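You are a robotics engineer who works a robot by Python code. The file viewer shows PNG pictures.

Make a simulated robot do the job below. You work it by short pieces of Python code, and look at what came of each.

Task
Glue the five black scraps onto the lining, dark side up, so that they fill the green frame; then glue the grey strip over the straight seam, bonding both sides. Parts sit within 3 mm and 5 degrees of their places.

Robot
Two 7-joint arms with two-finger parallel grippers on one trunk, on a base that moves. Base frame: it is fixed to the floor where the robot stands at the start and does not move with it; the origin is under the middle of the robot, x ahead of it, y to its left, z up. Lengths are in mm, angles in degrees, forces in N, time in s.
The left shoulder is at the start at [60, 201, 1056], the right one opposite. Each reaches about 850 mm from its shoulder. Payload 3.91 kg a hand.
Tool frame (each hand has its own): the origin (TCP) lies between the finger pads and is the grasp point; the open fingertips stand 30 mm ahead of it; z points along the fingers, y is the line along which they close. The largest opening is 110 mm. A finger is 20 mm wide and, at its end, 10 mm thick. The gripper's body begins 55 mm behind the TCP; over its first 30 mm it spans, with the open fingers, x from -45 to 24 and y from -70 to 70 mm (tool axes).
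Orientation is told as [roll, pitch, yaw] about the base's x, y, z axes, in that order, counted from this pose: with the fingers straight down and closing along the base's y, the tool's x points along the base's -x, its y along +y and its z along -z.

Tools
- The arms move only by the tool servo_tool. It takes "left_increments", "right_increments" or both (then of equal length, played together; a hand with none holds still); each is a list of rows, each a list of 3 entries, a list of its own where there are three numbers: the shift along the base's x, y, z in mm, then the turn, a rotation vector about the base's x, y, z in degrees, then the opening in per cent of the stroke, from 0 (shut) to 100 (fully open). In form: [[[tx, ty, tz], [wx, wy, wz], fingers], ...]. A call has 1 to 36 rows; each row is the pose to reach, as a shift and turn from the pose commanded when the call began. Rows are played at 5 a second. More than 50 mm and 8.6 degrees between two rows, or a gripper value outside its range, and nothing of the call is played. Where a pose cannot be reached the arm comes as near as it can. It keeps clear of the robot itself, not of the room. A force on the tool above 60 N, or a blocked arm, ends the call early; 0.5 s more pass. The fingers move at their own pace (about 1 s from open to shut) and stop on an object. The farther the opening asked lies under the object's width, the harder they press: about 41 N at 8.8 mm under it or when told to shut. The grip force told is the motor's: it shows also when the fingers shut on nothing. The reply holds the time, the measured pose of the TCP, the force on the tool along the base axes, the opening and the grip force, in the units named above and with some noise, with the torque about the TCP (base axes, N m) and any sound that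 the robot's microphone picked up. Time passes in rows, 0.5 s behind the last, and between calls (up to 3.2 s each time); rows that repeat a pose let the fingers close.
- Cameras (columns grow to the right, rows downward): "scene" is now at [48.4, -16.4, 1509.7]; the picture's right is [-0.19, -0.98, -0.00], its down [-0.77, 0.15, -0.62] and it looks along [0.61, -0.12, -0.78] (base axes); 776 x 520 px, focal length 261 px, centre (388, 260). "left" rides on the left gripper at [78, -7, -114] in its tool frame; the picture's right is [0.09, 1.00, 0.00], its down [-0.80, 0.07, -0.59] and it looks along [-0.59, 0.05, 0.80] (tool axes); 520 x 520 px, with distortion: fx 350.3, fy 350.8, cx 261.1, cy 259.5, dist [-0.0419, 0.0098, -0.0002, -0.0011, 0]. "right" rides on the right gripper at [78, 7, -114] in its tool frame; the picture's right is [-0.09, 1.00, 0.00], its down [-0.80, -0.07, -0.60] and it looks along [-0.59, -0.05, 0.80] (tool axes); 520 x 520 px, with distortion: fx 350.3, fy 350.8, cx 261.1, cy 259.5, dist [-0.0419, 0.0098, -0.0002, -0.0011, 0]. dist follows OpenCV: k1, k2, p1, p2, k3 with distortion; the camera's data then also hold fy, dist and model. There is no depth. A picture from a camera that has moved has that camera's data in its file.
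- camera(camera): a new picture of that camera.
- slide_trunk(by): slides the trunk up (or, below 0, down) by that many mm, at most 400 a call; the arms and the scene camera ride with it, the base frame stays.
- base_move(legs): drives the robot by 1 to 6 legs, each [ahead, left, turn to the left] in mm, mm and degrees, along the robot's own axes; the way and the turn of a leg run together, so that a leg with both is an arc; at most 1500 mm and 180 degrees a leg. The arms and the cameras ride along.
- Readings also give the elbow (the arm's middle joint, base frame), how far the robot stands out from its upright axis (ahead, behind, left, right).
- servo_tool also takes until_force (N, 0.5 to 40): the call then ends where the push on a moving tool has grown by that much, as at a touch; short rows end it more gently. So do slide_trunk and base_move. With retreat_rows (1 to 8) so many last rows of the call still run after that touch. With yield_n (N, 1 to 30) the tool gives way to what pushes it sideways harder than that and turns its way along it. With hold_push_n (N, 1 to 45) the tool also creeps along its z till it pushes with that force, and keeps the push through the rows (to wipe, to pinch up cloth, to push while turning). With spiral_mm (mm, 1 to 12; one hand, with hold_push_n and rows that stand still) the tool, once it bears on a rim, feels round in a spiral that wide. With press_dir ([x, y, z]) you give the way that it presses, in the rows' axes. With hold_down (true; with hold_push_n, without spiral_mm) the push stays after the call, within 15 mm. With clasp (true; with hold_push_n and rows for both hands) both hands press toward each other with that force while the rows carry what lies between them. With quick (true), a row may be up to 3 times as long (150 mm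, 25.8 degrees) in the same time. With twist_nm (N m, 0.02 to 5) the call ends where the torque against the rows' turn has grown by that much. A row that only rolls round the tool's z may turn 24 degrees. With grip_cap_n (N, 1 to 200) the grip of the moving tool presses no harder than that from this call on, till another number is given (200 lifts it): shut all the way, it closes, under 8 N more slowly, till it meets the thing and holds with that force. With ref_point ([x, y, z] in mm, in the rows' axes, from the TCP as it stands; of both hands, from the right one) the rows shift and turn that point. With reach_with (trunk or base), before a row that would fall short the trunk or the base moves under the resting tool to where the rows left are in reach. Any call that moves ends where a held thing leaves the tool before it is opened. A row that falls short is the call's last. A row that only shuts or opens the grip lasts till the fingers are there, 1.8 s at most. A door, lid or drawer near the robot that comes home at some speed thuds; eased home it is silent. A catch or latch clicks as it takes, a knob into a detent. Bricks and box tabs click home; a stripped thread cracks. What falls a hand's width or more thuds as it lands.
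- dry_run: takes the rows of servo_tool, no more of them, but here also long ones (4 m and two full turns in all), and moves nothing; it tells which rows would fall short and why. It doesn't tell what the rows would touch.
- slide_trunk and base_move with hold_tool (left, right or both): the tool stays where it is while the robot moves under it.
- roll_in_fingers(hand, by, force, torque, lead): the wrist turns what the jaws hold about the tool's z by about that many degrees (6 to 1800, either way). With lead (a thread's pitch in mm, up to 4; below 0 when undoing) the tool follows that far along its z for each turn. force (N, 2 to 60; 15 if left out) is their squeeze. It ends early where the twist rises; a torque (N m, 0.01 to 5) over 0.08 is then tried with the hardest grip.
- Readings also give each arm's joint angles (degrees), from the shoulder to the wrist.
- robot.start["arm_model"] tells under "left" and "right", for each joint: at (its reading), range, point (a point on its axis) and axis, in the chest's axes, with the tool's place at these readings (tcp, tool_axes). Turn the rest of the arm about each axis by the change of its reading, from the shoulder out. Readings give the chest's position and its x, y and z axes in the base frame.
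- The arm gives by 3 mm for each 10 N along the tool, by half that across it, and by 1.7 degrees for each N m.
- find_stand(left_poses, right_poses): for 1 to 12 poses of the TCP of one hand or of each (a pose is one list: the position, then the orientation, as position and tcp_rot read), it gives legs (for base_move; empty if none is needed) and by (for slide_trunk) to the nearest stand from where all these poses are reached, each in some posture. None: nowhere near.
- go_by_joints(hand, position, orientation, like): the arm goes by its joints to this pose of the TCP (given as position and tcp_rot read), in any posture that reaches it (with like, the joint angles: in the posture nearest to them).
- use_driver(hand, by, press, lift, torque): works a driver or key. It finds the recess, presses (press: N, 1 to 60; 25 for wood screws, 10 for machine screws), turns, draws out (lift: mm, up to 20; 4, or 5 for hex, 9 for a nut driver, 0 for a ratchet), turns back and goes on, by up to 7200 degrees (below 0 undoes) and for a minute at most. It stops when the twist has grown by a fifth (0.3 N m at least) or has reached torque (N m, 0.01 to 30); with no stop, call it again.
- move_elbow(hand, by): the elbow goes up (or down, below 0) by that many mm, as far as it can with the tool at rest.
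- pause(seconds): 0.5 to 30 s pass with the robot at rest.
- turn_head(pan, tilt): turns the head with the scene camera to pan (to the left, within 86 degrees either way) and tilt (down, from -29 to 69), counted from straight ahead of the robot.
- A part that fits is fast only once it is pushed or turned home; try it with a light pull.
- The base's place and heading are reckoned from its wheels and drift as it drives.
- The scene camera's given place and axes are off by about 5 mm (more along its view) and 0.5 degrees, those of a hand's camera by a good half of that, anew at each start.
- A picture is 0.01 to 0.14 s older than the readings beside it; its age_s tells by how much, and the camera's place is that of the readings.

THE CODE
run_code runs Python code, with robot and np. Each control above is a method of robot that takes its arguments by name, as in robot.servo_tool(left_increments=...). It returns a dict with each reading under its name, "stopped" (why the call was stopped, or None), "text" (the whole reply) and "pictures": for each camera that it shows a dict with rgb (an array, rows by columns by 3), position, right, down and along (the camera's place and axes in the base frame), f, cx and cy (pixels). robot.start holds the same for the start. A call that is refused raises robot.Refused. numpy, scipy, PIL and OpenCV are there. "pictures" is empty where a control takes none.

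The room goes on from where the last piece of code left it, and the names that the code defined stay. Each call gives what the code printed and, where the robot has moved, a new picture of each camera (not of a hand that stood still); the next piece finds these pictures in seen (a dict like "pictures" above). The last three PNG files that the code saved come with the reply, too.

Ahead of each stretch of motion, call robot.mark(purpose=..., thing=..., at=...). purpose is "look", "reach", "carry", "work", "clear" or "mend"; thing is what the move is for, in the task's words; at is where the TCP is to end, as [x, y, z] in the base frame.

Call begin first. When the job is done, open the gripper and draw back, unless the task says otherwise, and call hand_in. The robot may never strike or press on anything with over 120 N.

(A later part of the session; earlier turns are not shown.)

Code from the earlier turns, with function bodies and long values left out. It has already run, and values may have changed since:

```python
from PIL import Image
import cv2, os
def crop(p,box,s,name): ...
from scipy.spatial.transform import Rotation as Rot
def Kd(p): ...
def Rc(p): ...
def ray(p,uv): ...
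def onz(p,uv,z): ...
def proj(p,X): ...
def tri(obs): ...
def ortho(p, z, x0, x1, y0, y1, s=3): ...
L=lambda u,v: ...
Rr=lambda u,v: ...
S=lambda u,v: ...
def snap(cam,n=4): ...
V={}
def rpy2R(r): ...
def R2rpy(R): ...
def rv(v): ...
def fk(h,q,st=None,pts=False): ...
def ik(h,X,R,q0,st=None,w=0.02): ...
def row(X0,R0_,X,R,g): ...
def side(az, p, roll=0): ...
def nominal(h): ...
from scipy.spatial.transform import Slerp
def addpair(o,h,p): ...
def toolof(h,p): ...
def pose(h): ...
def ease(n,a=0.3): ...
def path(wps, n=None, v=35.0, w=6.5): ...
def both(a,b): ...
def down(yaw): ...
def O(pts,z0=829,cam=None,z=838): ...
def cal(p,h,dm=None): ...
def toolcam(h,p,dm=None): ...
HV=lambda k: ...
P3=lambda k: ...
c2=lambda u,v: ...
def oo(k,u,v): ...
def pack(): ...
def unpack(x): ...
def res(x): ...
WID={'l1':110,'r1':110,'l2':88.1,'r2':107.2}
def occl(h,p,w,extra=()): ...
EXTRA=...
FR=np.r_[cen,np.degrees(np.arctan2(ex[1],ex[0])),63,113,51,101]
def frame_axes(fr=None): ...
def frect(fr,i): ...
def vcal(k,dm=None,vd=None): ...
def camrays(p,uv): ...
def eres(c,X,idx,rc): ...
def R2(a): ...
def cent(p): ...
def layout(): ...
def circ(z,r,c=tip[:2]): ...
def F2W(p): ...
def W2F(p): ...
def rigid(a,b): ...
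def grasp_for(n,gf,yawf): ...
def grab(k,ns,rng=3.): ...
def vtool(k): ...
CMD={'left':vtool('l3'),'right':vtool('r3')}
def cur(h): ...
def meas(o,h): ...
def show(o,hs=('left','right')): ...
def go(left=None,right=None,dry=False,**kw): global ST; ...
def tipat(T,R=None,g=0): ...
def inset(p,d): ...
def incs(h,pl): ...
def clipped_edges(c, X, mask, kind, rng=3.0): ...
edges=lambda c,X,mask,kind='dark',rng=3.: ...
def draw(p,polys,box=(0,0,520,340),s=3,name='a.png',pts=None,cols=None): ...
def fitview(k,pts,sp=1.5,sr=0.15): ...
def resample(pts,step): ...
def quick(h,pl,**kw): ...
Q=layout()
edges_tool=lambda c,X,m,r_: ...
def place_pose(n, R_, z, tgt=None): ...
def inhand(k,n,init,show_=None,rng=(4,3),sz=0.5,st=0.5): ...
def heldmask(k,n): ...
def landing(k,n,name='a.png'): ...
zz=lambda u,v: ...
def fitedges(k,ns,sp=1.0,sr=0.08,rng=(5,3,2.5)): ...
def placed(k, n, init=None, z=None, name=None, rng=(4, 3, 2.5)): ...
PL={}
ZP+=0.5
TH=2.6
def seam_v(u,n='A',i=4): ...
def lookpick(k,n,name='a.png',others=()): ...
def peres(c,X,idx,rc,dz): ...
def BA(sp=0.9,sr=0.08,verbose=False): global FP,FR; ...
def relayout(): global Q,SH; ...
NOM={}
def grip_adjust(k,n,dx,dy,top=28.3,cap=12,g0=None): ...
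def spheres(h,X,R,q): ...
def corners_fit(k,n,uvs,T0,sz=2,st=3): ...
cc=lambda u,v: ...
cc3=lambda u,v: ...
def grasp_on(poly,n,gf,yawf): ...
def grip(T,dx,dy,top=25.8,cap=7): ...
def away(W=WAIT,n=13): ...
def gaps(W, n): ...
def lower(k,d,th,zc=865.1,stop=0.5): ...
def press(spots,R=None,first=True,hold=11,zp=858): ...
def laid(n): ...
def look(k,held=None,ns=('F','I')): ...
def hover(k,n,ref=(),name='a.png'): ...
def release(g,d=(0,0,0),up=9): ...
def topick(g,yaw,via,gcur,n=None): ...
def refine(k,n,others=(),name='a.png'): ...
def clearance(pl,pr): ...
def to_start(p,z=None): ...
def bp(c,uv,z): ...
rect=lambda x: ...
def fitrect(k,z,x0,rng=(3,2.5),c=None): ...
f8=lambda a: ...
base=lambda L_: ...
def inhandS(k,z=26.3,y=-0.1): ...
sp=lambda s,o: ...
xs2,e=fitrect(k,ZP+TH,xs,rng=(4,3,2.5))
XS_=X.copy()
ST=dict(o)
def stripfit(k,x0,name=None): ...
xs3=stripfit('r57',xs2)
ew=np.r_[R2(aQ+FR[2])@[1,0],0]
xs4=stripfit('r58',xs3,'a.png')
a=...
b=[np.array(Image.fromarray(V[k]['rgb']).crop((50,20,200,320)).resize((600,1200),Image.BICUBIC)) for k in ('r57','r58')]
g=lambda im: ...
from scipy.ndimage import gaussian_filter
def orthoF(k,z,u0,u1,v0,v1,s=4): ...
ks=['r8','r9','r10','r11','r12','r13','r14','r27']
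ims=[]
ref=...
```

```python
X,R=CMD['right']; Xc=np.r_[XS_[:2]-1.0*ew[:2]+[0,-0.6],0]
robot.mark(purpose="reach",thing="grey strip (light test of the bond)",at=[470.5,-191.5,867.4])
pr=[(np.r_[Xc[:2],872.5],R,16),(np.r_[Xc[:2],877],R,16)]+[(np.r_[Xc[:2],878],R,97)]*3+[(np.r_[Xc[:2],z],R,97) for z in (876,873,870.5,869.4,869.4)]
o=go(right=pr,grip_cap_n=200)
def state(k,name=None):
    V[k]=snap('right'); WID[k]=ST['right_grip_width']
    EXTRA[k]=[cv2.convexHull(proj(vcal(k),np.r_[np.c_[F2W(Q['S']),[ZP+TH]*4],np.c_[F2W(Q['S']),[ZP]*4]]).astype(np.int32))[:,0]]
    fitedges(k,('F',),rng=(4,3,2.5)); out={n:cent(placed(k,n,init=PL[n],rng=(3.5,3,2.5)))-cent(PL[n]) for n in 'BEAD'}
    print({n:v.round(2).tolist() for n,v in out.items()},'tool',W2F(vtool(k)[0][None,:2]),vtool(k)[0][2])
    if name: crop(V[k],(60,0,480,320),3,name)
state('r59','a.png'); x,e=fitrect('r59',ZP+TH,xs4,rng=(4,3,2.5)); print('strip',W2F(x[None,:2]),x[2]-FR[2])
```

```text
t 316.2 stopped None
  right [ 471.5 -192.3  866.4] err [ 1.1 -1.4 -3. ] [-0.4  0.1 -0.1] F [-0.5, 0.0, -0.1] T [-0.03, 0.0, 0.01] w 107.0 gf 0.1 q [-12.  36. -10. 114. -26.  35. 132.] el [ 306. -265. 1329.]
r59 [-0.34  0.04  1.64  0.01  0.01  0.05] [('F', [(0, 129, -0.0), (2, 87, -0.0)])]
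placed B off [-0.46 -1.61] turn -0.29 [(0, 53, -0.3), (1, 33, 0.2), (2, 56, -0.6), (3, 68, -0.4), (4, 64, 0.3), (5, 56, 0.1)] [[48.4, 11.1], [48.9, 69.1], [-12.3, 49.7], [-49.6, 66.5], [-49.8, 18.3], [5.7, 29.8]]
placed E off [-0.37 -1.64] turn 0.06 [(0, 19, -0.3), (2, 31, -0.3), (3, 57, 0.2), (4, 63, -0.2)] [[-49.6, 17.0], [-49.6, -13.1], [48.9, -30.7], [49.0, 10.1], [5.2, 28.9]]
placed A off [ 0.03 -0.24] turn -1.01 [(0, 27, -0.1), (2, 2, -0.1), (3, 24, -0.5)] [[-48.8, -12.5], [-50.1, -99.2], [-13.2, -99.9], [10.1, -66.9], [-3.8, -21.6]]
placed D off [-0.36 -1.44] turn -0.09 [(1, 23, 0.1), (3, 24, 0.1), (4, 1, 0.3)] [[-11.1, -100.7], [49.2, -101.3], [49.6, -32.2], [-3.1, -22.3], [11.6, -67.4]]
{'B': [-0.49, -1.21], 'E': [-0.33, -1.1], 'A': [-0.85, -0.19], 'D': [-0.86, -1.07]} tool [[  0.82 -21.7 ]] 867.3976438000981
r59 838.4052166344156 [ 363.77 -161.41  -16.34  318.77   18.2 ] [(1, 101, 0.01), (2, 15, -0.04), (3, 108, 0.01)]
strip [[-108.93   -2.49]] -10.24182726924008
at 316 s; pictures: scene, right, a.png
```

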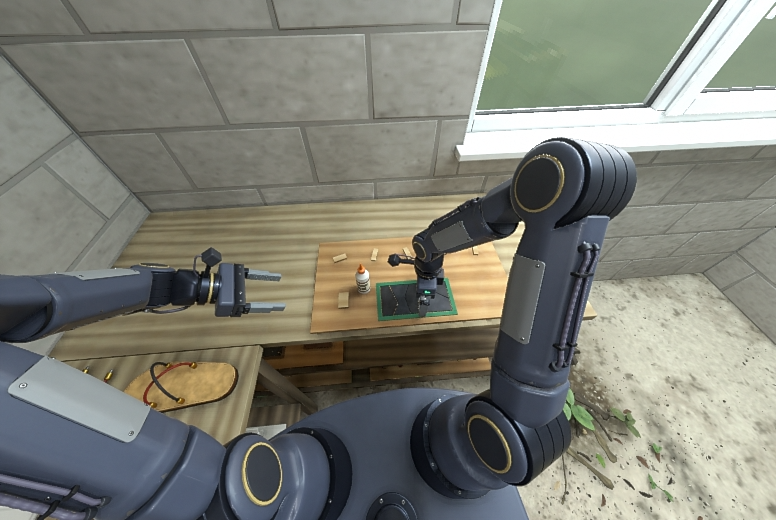

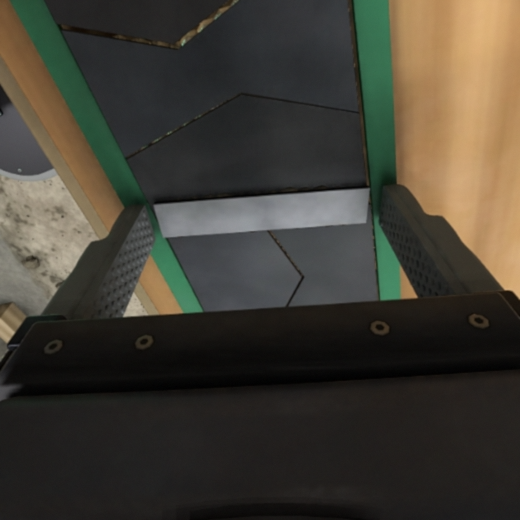

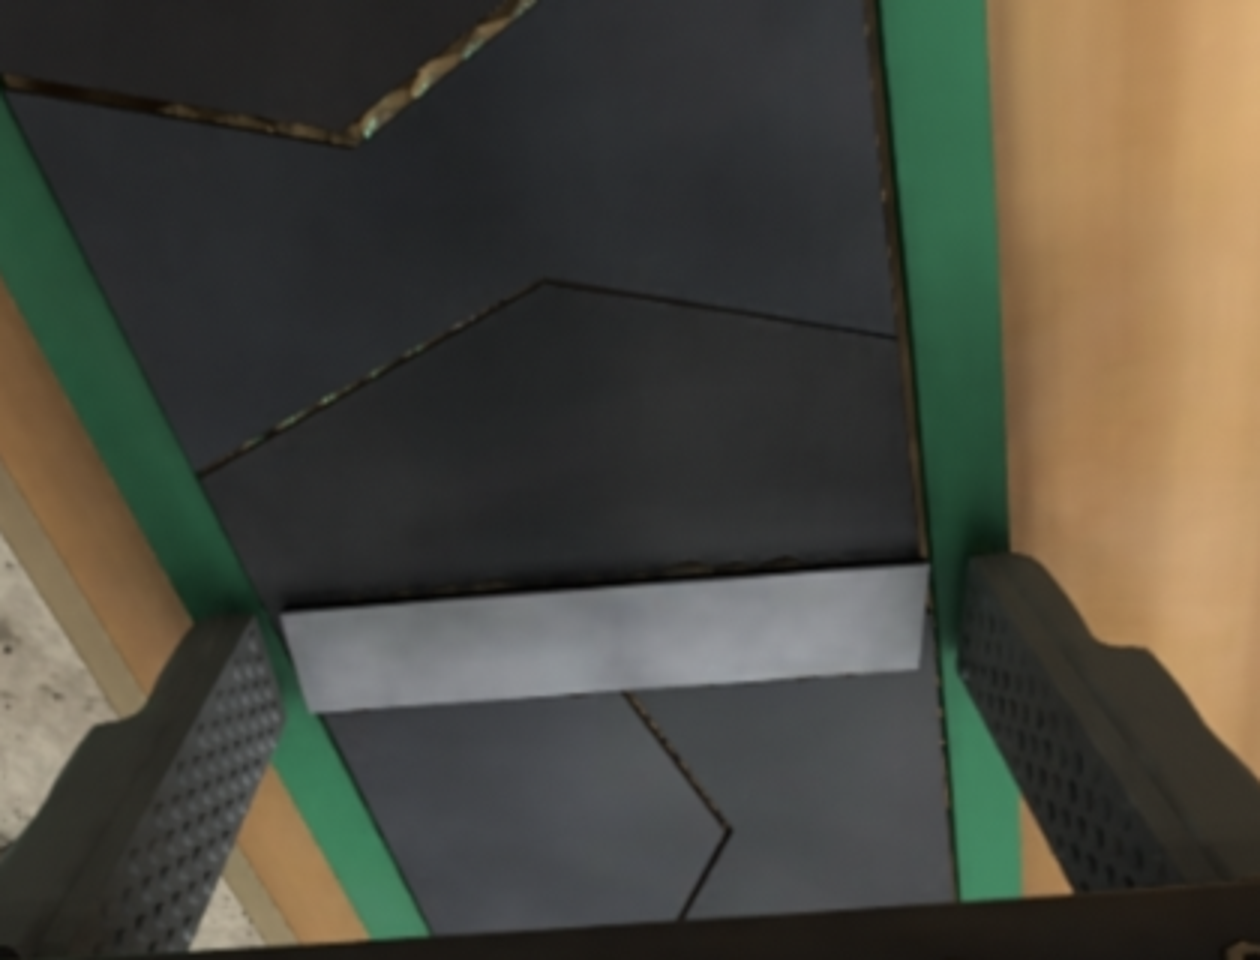

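```python
X,R=CMD['right']
robot.mark(purpose="work",thing="grey strip (light test of the bond)",at=[470.9,-192.0,867.4])
o=go(right=[(X,R,0)]*2,grip_cap_n=6)
state('r60','a.png')
g=lambda im:(255*(im/255.)**0.6).astype(np.uint8)
Image.fromarray(g(np.hstack([np.array(Image.fromarray(V[k]['rgb']).crop((335,0,405,310)).resize((280,1240),Image.BICUBIC)) for k in ('r57','r58','r59','r60')]))).save('b.png')
```

```text
t 318.8 stopped None
  right [ 471.1 -192.1  867. ] err [ 0.7 -1.2 -2.4] [-0.2  0.  -0. ] F [-2.2, 0.2, 0.7] T [-0.06, 0.06, 0.0] w 97.8 gf 5.9 q [-12.  36. -10. 114. -26.  35. 131.] el [ 302. -267. 1325.]
  * left_mean force [0.02, -0.16, -0.04]
  * right_mean force [-0.46, 0.21, 0.16]
r60 [ 0.56 -0.06 -0.08  0.01 -0.01  0.04] [('F', [(0, 125, 0.0), (2, 88, -0.0)])]
placed B off [ 0.3  -1.06] turn 0.05 [(0, 53, 0.5), (1, 33, 0.2), (2, 56, -0.3), (3, 68, 0.3), (4, 64, 0.4), (5, 56, 0.1)] [[49.4, 11.9], [49.4, 70.0], [-11.6, 50.1], [-49.0, 66.7], [-48.9, 18.5], [6.5, 30.3]]
placed E off [ 0.39 -1.05] turn 0.38 [(0, 19, 0.0), (2, 32, -0.1), (3, 57, 0.3), (4, 63, -0.3)] [[-49.0, 17.3], [-48.7, -12.8], [49.8, -29.8], [49.7, 10.9], [5.8, 29.5]]
placed A off [ 0.47 -1.12] turn -0.29 [(0, 25, 0.1), (3, 26, 0.0)] [[-48.9, -13.7], [-49.1, -100.4], [-12.2, -100.7], [10.7, -67.3], [-3.8, -22.2]]
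placed D off [ 0.95 -0.56] turn 0.39 [(1, 6, 0.1), (3, 25, 0.0), (4, 1, 0.2)] [[-9.5, -100.1], [50.8, -100.2], [50.6, -31.1], [-2.2, -21.6], [12.9, -66.7]]
{'B': [0.27, -0.65], 'E': [0.43, -0.51], 'A': [-0.41, -1.07], 'D': [0.44, -0.19]} tool [[  0.82 -21.21]] 867.0834950558877
at 319 s; pictures: scene, right, a.png, b.png
```

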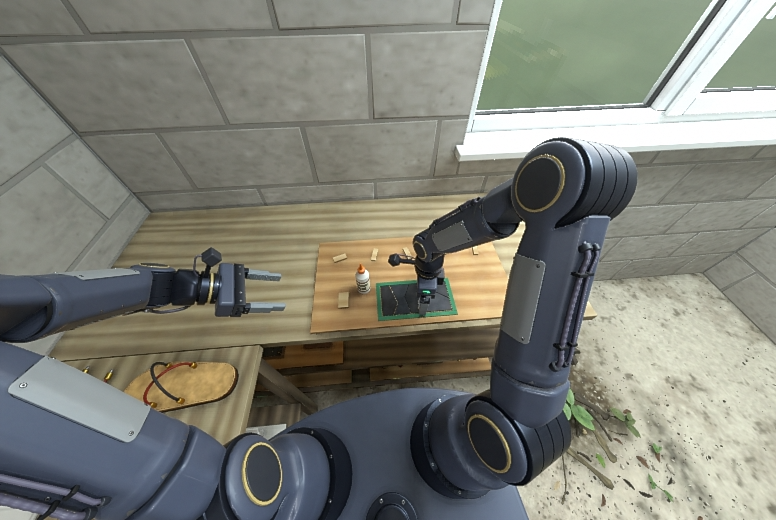

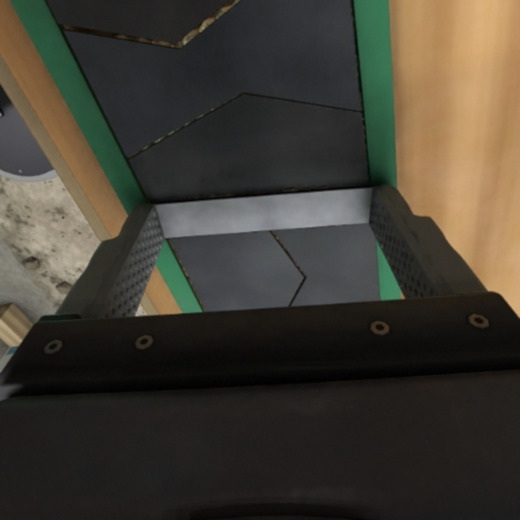

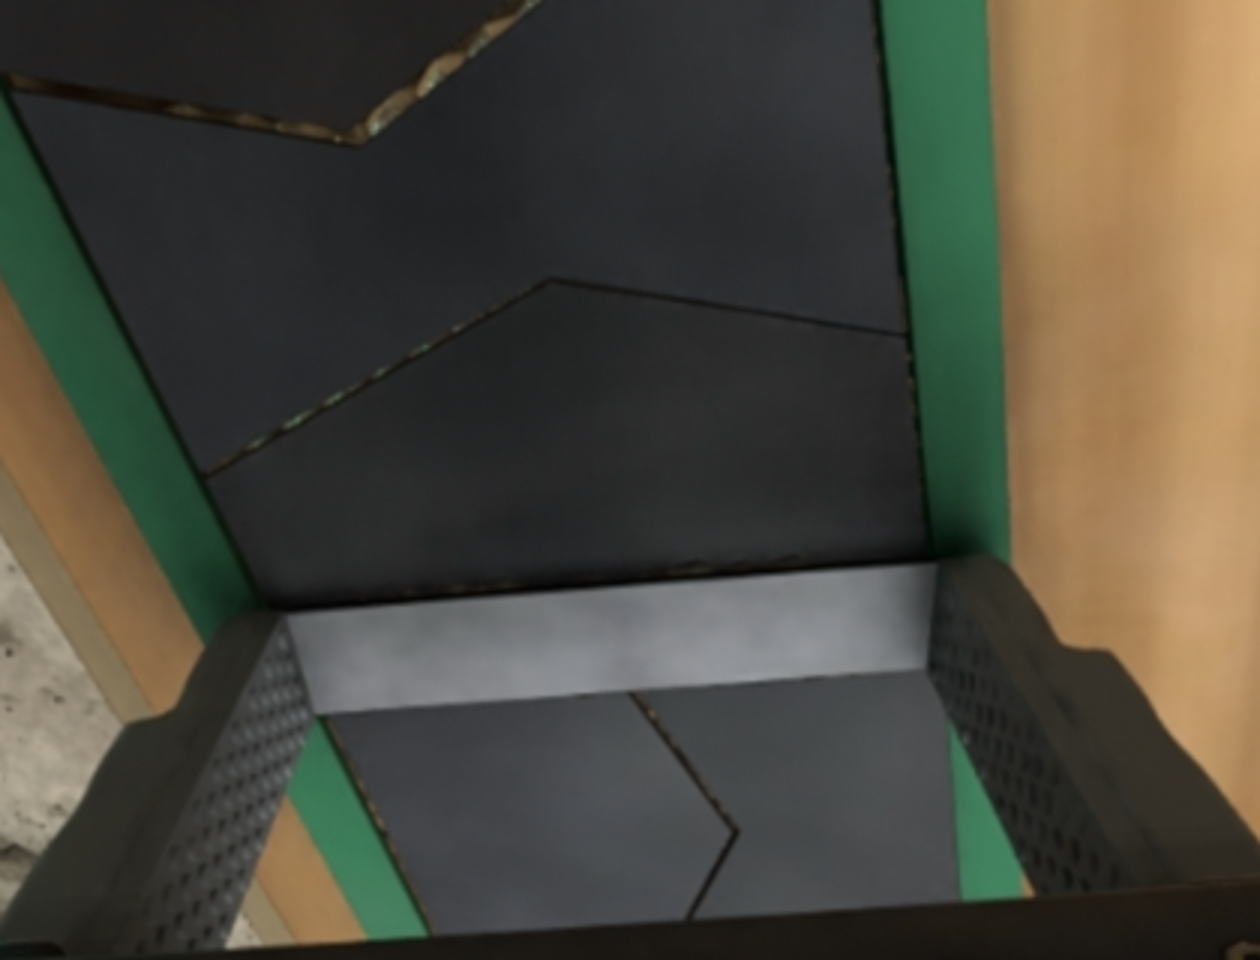

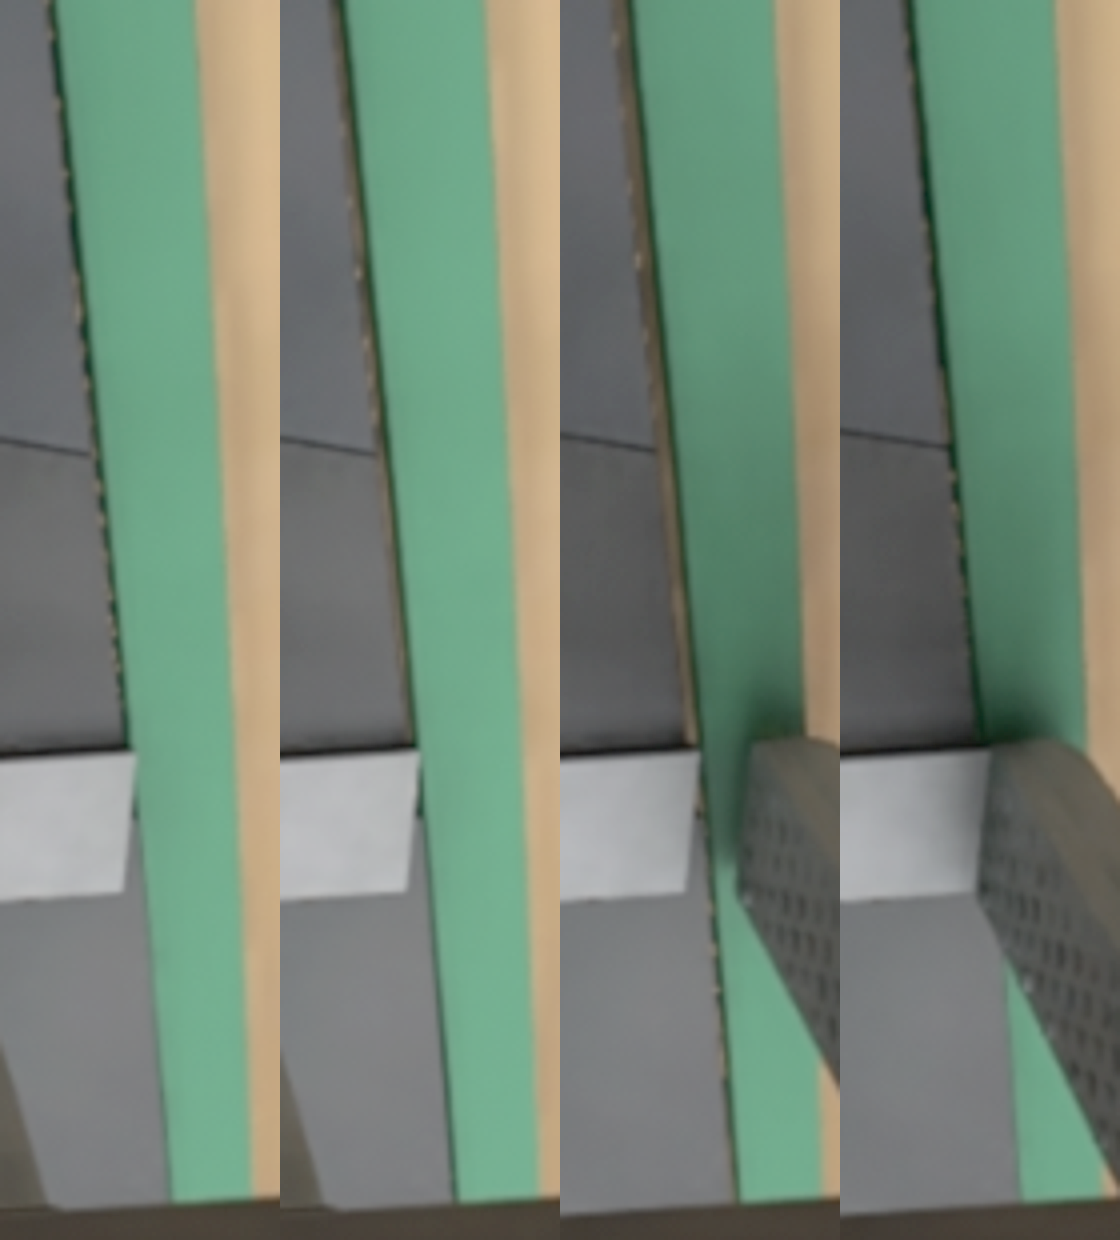

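```python
X,R=CMD['right']; RC=down(FR[2]-90); off=vtool('r60')[0]-X; off[1]=-1.0; print(off)
XC=np.r_[F2W([-0.7,85.5])[0],865.7]-off
robot.mark(purpose="reach",thing="last black scrap (light test of the bond)",at=[float(a) for a in XC+off])
o=go(right=[(X,R,98)]*2,grip_cap_n=6)
print(ST['right_grip_width'])
if ST['right_grip_width']>103:
    sl=Slerp([0,1],Rot.from_matrix([R,RC]))
    pr=path([(X,R,98),(X+[0,2,9],R,98),((X+XC)/2+[0,0,18],sl(0.5).as_matrix(),98),(XC+[0,-2,9],RC,98),(XC,RC,98)],n=13)+[(XC,RC,98)]
    o=go(right=pr)
    def stateC(k,name=None):
        V[k]=snap('right'); WID[k]=ST['right_grip_width']; fitedges(k,('F',),rng=(4,3,2.5)); out={n:cent(placed(k,n,init=PL[n],rng=(3.5,3,2.5)))-cent(PL[n]) for n in 'CB'}
        print({n:v.round(2).tolist() for n,v in out.items()},'tool',W2F(vtool(k)[0][None,:2]),vtool(k)[0][2])
        if name: crop(V[k],(60,80,480,320),3,name)
    stateC('r61','a.png')
```

```text
[ 0.47 -1.   -2.32]
t 319.8 stopped None
  right [ 471.1 -190.6  866.3] err [ 0.7  0.2 -3.1] [-0.1  0.1  0. ] F [-0.3, 0.2, -0.4] T [0.01, 0.0, 0.0] w 107.4 gf 0.0 q [-12.  36. -10. 114. -26.  35. 131.] el [ 304. -265. 1329.]
  * left_mean force [-0.06, 0.12, 0.01]
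  * right_mean force [-0.47, -0.49, 0.04]
107.4
t 322.7 stopped None
  right [481.6 -84.1 865.1] err [ 1.3  0.3 -2.9] [-0.2  0.1 -0.3] F [0.4, -0.2, -0.6] T [-0.01, -0.04, -0.02] w 107.4 gf 0.1 q [-23.  44.  -5. 107. -25.  39. 136.] el [ 328. -208. 1316.]
r61 [-0.39  0.07  1.28 -0.01  0.01  0.03] [('F', [(0, 27, -0.0), (2, 15, -0.0), (3, 136, 0.0)])]
placed C off [-0.12 -0.1 ] turn 0.1 [(0, 25, 0.1), (1, 37, -0.0), (2, 61, 0.1), (3, 11, 0.3), (4, 107, 0.3)] [[-49.0, 99.0], [-49.7, 69.2], [-12.2, 52.4], [49.2, 72.4], [49.1, 99.3]]
placed B off [ 0.2  -0.54] turn 0.0 [(0, 22, 0.1), (1, 60, 0.1), (2, 37, -0.1), (3, 18, 0.0)] [[49.3, 12.4], [49.4, 70.4], [-11.7, 50.7], [-49.1, 67.3], [-49.0, 19.1], [6.4, 30.9]]
{'C': [-0.2, -0.06], 'B': [0.17, -0.14]} tool [[-0.73 86.64]] 865.4876580868212
at 323 s; pictures: scene, right, a.png
```

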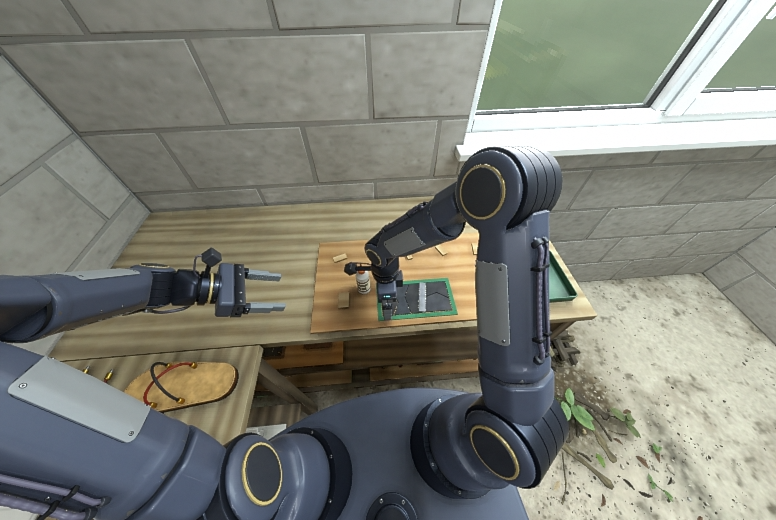

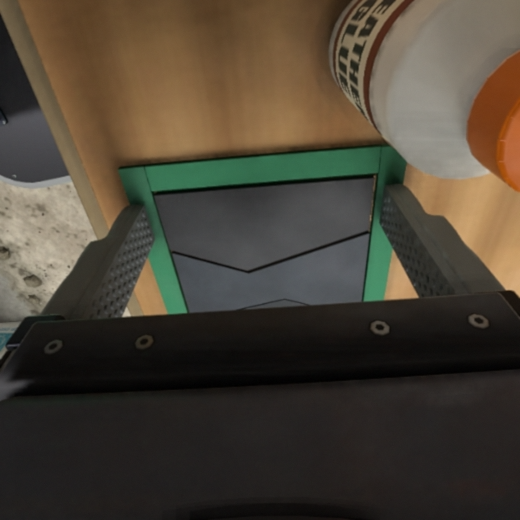

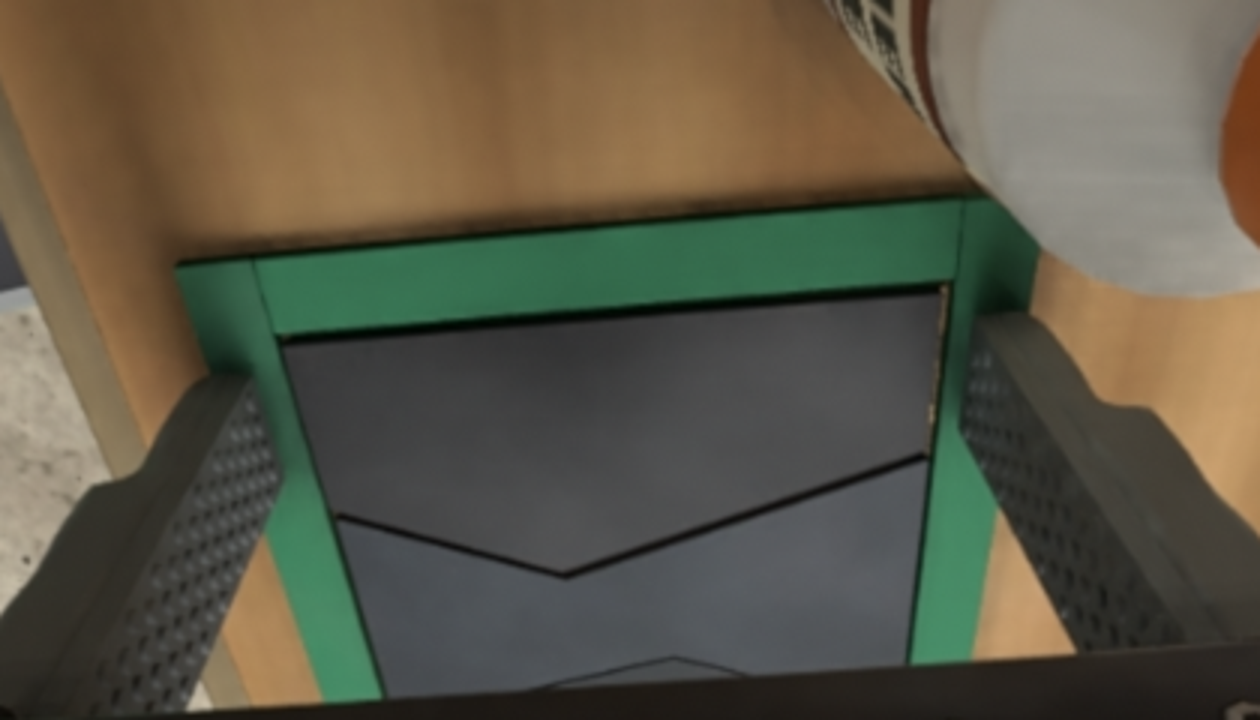

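```python
lp=snap('left'); print('bottle region change',np.abs(lp['rgb'][0:115,205:270].astype(int)-seen['left']['rgb'][0:115,205:270]).mean() if 'left' in seen else None)
X,R=CMD['right']; eu=np.r_[R2(FR[2])@[1,0],0]; X2=X+1.7*eu
robot.mark(purpose="work",thing="last black scrap (light test of the bond)",at=[float(a) for a in X2+off])
o=go(right=[(X2,R,98),(X2,R,0),(X2,R,0)],grip_cap_n=6)
stateC('r62','a.png')
Image.fromarray(g(np.vstack([np.array(Image.fromarray(V[k]['rgb']).crop((140,150,400,315)).resize((1040,660),Image.BICUBIC)) for k in ('r61','r62')]))).save('a.png')
Image.fromarray(lp['rgb']).save('b.png')
```

```text
bottle region change 10.174760312151616
t 324.9 stopped None
  right [482.  -84.7 865.7] err [ 0.  -0.1 -2.4] [-0.3  0.1 -0.3] F [-3.0, 0.8, -0.6] T [0.03, 0.05, 0.01] w 98.6 gf 5.1 q [-23.  44.  -5. 107. -25.  39. 136.] el [ 328. -208. 1316.]
  * left_mean force [-0.08, -0.12, 0.1]
  * right_mean force [-2.19, -0.06, 0.25]
r62 [ 0.17  0.36  0.13  0.01 -0.    0.02] [('F', [(0, 20, -0.1), (2, 8, -0.0), (3, 136, -0.0)])]
placed C off [ 0.46 -0.  ] turn -0.43 [(1, 37, 0.0), (2, 61, 0.1), (4, 107, 0.3)] [[-48.3, 99.5], [-49.2, 69.7], [-11.9, 52.6], [49.7, 72.0], [49.9, 99.0]]
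placed B off [ 0.22 -0.5 ] turn -0.54 [(0, 21, 0.2), (1, 60, -0.0), (2, 37, 0.0), (3, 19, 0.5)] [[49.0, 12.0], [49.6, 70.0], [-11.6, 50.8], [-48.8, 67.8], [-49.2, 19.6], [6.3, 30.9]]
{'C': [0.37, 0.04], 'B': [0.19, -0.1]} tool [[ 0.37 86.55]] 865.1606736640988
at 325 s; pictures: scene, right, a.png, b.png
```

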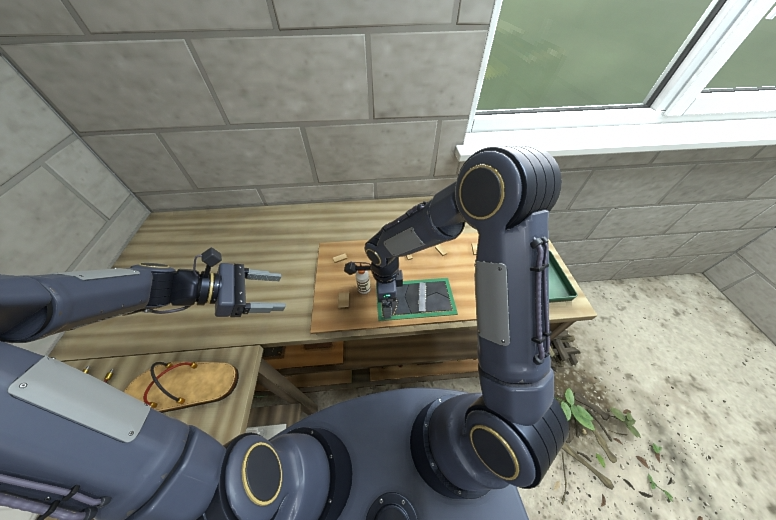

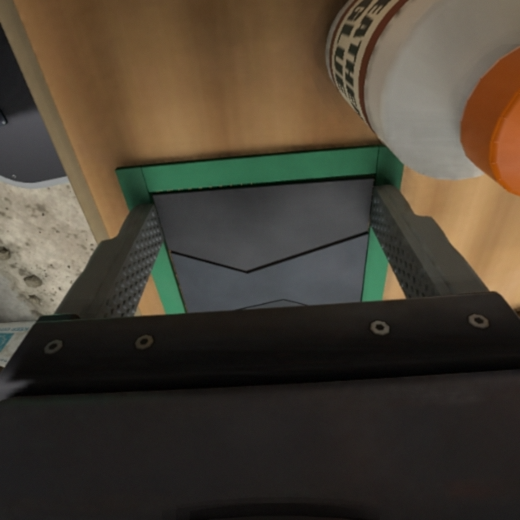

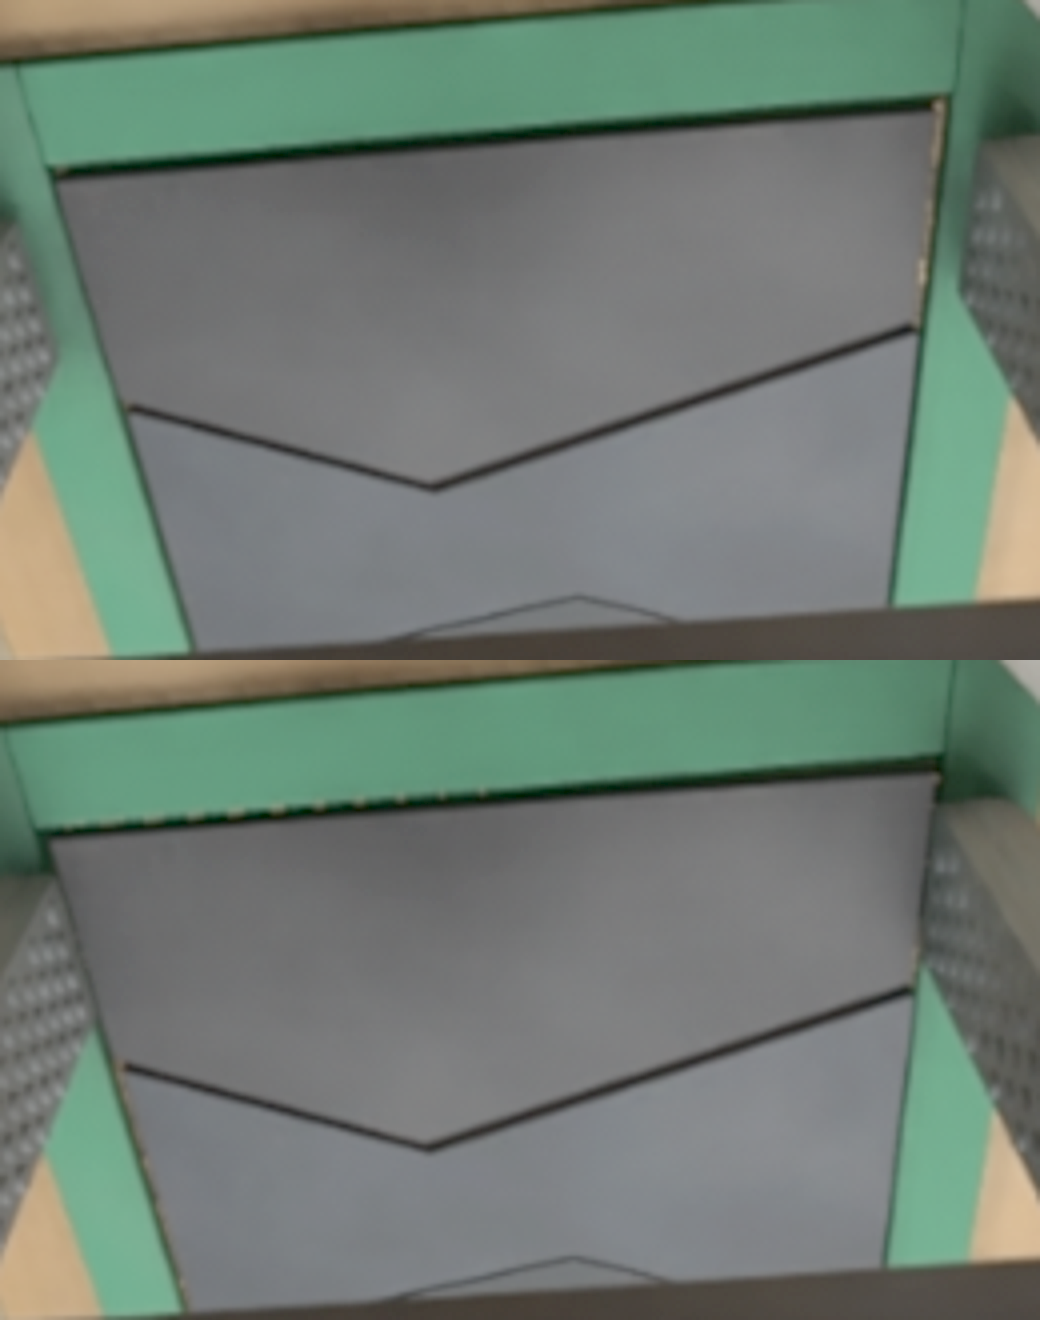

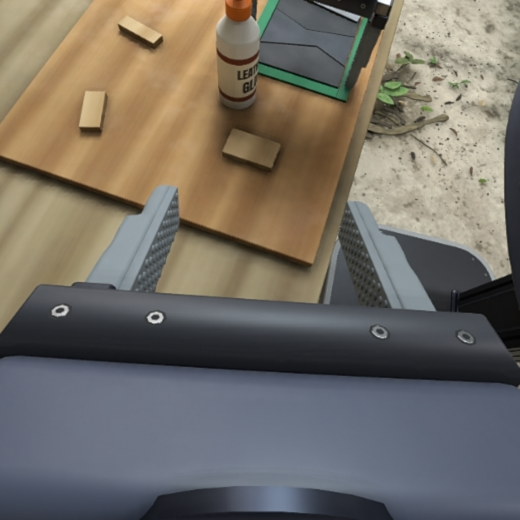

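```python
X,R=CMD['right']; X1=X-0.9*eu; XE=np.array([445,-132,1015.])
robot.mark(purpose="clear",thing="glued patchwork",at=[float(a) for a in XE])
o=go(right=[(X1,R,98)]*2,grip_cap_n=6)
if ST['right_grip_width']>103:
    pr=path([(X1,R,98),(X1+[0,-1,14],R,98),(X1+[-12,-20,70],R,98),(XE,R,98)],n=11)
    o=go(right=pr,grip_cap_n=200)
    k='r63'; V[k]=snap('right'); WID[k]=ST['right_grip_width']
    fitedges(k,('F',),rng=(4,3,2.5))
    im=orthoF(k,835.8,-70,70,-120,120,s=6); Image.fromarray(g(im)).save('a.png')
    im2=g(im).copy(); t2=lambda P:np.c_[(120-P[:,1])*6-.5,(70-P[:,0])*6-.5]
    for n in list('ABCDE'): cv2.polylines(im2,[(t2(NOM[n])*16).astype(np.int32)],True,(255,255,0),1,cv2.LINE_AA,4)
    Image.fromarray(im2).save('b.png')
```

```text
t 325.7 stopped None
  right [482.1 -83.3 864.8] err [ 1.   1.2 -3.2] [-0.4  0.1 -0.4] F [-0.7, 1.2, 0.5] T [0.01, -0.04, -0.03] w 107.5 gf 0.3 q [-23.  44.  -5. 107. -25.  39. 136.] el [ 333. -205. 1314.]
t 328.4 stopped None
  right [ 447.  -132.  1012.8] err [ 2.  -0.  -2.2] [-0.3  0.3 -0.3] F [-0.1, 0.1, 0.2] T [-0.01, 0.0, 0.01] w 107.8 gf 0.0 q [-24.  19.  -4. 109. -20.  61. 129.] el [ 217. -277. 1375.]
r63 [ 0.39  0.32 -0.49 -0.   -0.01  0.05] [('F', [(0, 126, 0.1), (1, 57, -0.1), (2, 128, 0.1), (3, 24, 0.0)])]
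at 328 s; pictures: scene, right, a.png, b.png
```

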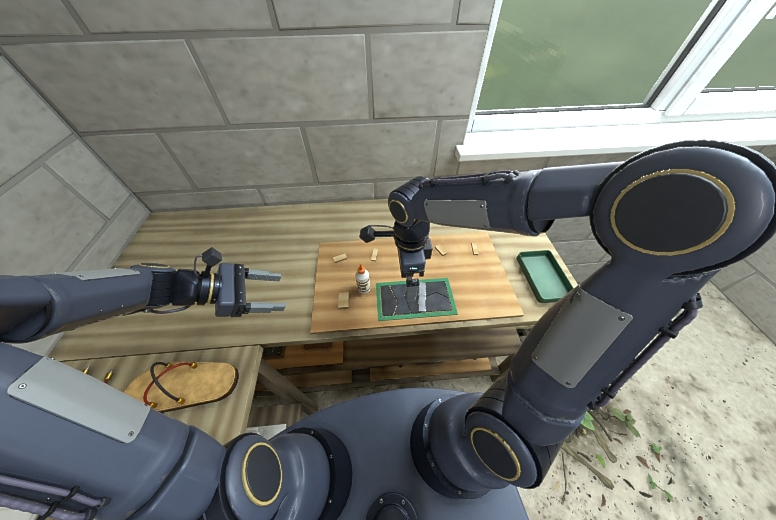

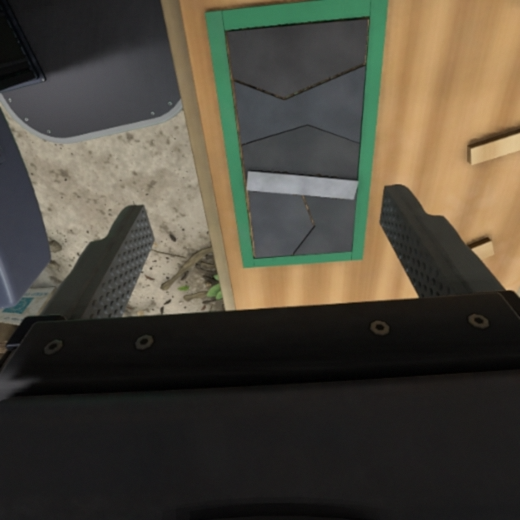

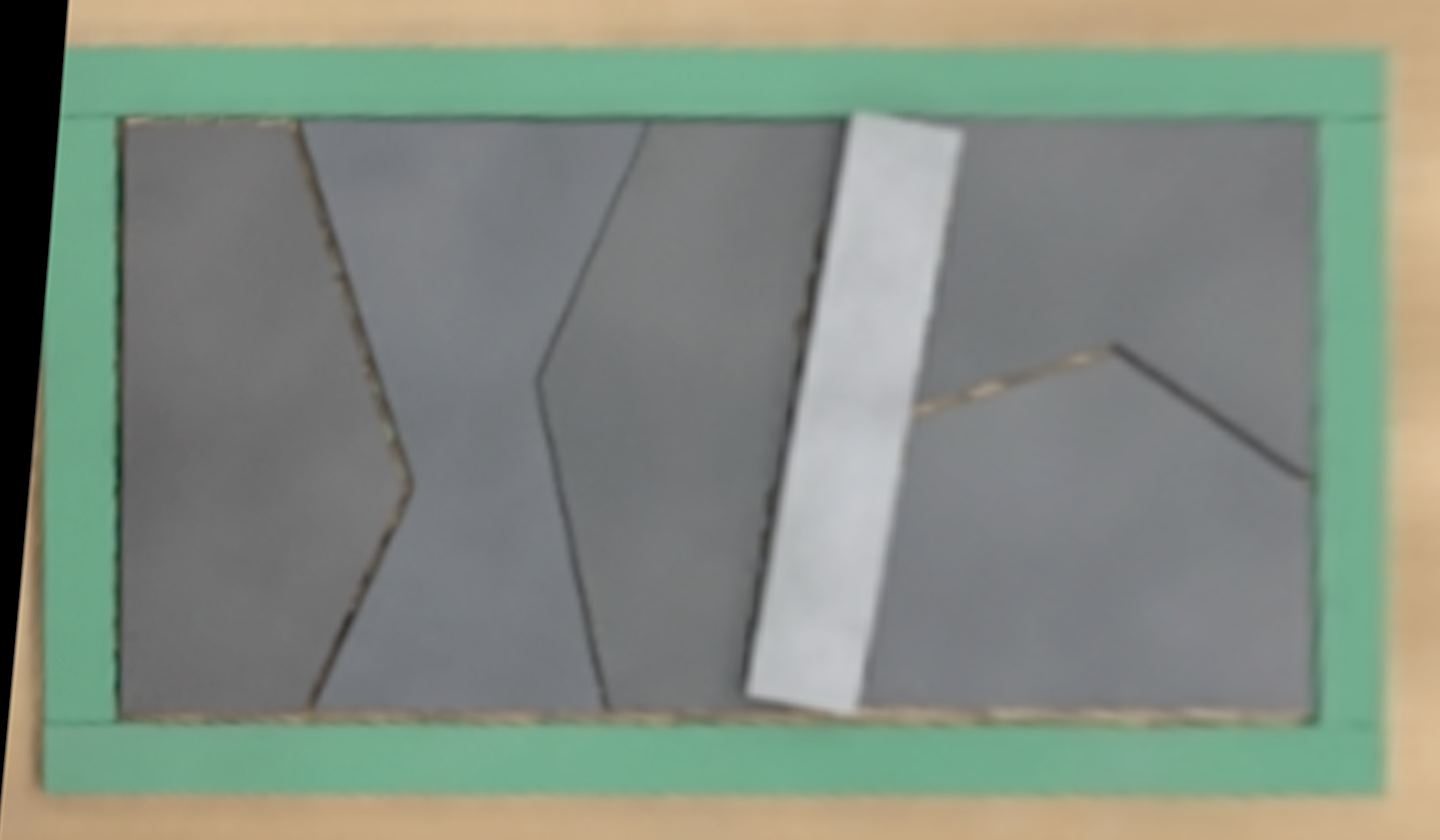

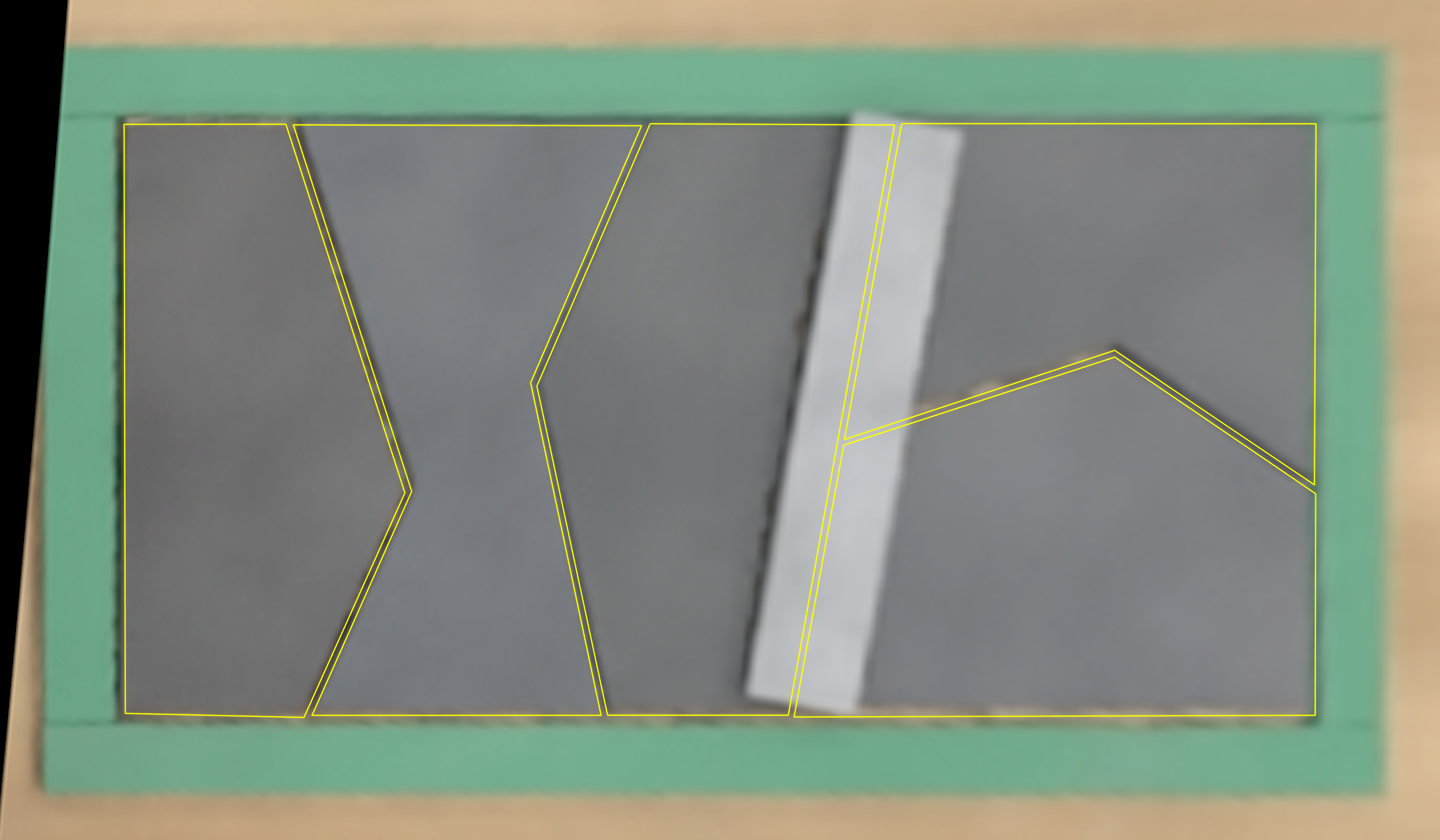

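```python
k='r63'
x,e=fitrect(k,ZP+TH,xs2,rng=(3.5,2.5)); print('strip',W2F(x[None,:2]),x[2]-FR[2])
for n in 'CBEAD':
    o_=placed(k,n,init=PL[n],rng=(2.5,2)); th_,t_=rigid(NOM[n],o_); print('>>',n,(cent(o_)-cent(NOM[n])).round(1),round(th_,1))
now=snap('scene')
Image.fromarray(np.vstack([np.array(Image.fromarray(p['rgb']).crop((290,225,600,345)).resize((1240,480),Image.BICUBIC)) for p in (V['s1'],now)])).save('a.png')
print(V['s1']['position'],now['position'],ST['left_grip_width'],ST['right_grip_width'])
```

```text
r63 838.4052166344156 [ 470.99 -191.57  -16.47   98.01   18.27] [(0, 7, 0.02), (1, 51, 0.0), (2, 7, 0.05), (3, 53, -0.0)]
strip [[  0.89 -21.09]] -10.376094638799131
placed C off [0.17 0.07] turn -0.89 [(0, 14, 0.5), (1, 24, -0.1), (2, 42, 0.1), (3, 19, 0.9), (4, 68, 0.0)] [[-48.4, 100.0], [-49.6, 70.2], [-12.4, 52.8], [49.3, 71.7], [49.7, 98.6]]
>> C [0.2 0.1] -0.9
placed B off [ 0.48 -0.21] turn -0.3 [(0, 36, -0.2), (1, 41, -0.8), (2, 24, -0.3), (3, 28, -0.2), (4, 32, -0.1), (5, 24, -0.1)] [[49.4, 12.5], [49.8, 70.5], [-11.4, 51.1], [-48.6, 67.9], [-48.8, 19.7], [6.6, 31.2]]
>> B [ 0.5 -0.4] -0.3
placed E off [ 0.13 -0.73] turn 0.24 [(0, 14, -0.2), (2, 19, -0.3), (3, 25, 0.1), (4, 31, -0.1)] [[-49.2, 17.8], [-49.0, -12.4], [49.5, -29.6], [49.5, 11.1], [5.6, 29.8]]
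>> E [ 0.1 -0.7] 0.3
placed A off [1.13 1.28] turn -0.44 [(0, 37, -0.1), (1, 15, -0.0), (2, 15, -0.0), (3, 16, -0.9)] [[-48.1, -11.3], [-48.6, -97.9], [-11.7, -98.3], [11.3, -65.0], [-3.0, -19.8]]
>> A [0.9 1. ] -0.4
placed D off [ 0.95 -0.4 ] turn -0.31 [(0, 27, 0.1), (1, 28, 0.1), (3, 15, -0.1), (4, 15, -0.1)] [[-9.9, -99.5], [50.4, -100.4], [51.0, -31.3], [-1.6, -21.1], [12.9, -66.3]]
>> D [ 1.3 -0.8] -0.5
[ 101.9  -24.4 1509.7] [ 102.5  -22.2 1510.9] 77.1 107.8
at 328 s; pictures: a.png
```

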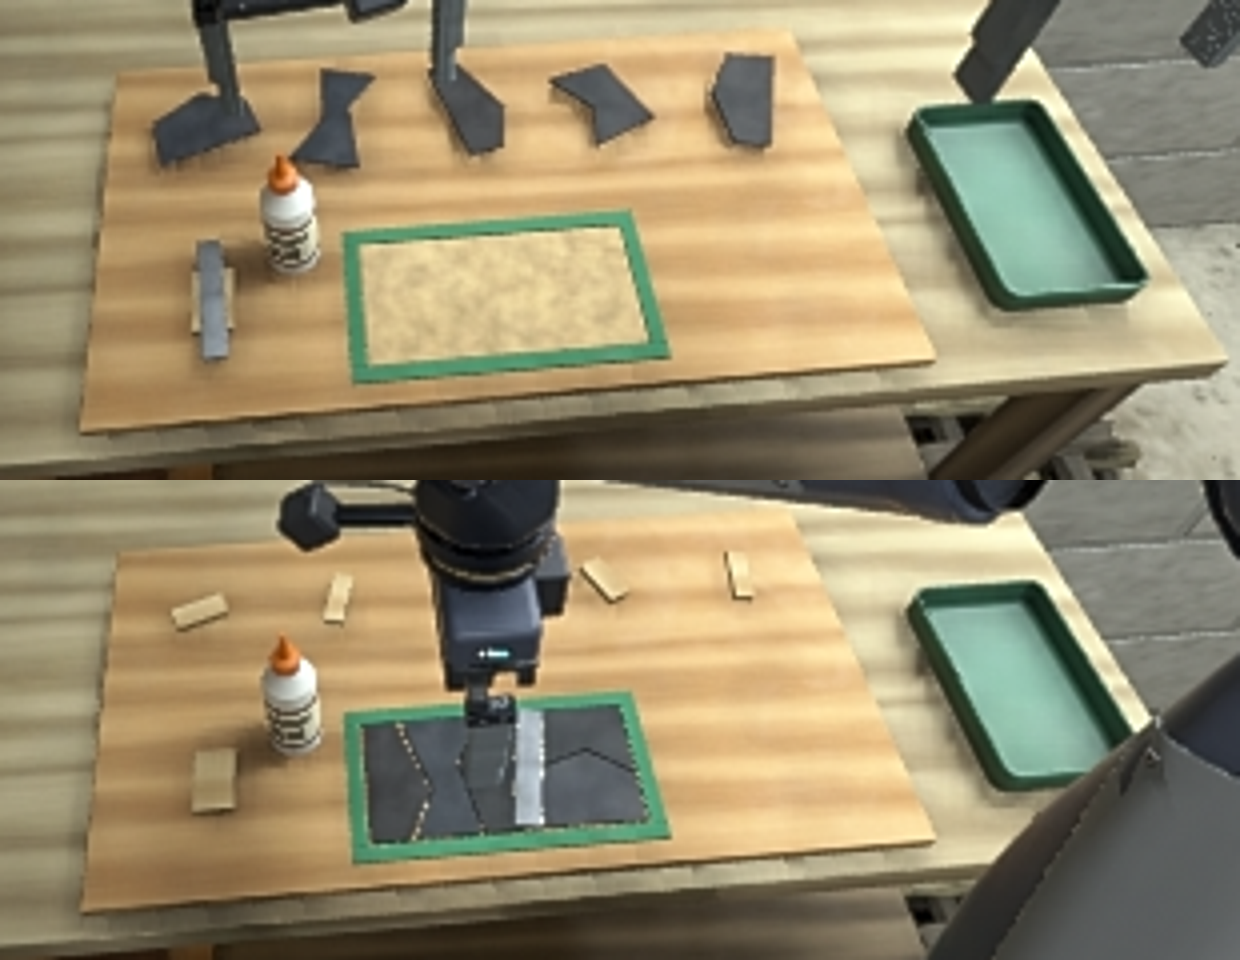

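Request:
hand_in()

```text
Handed in.
```

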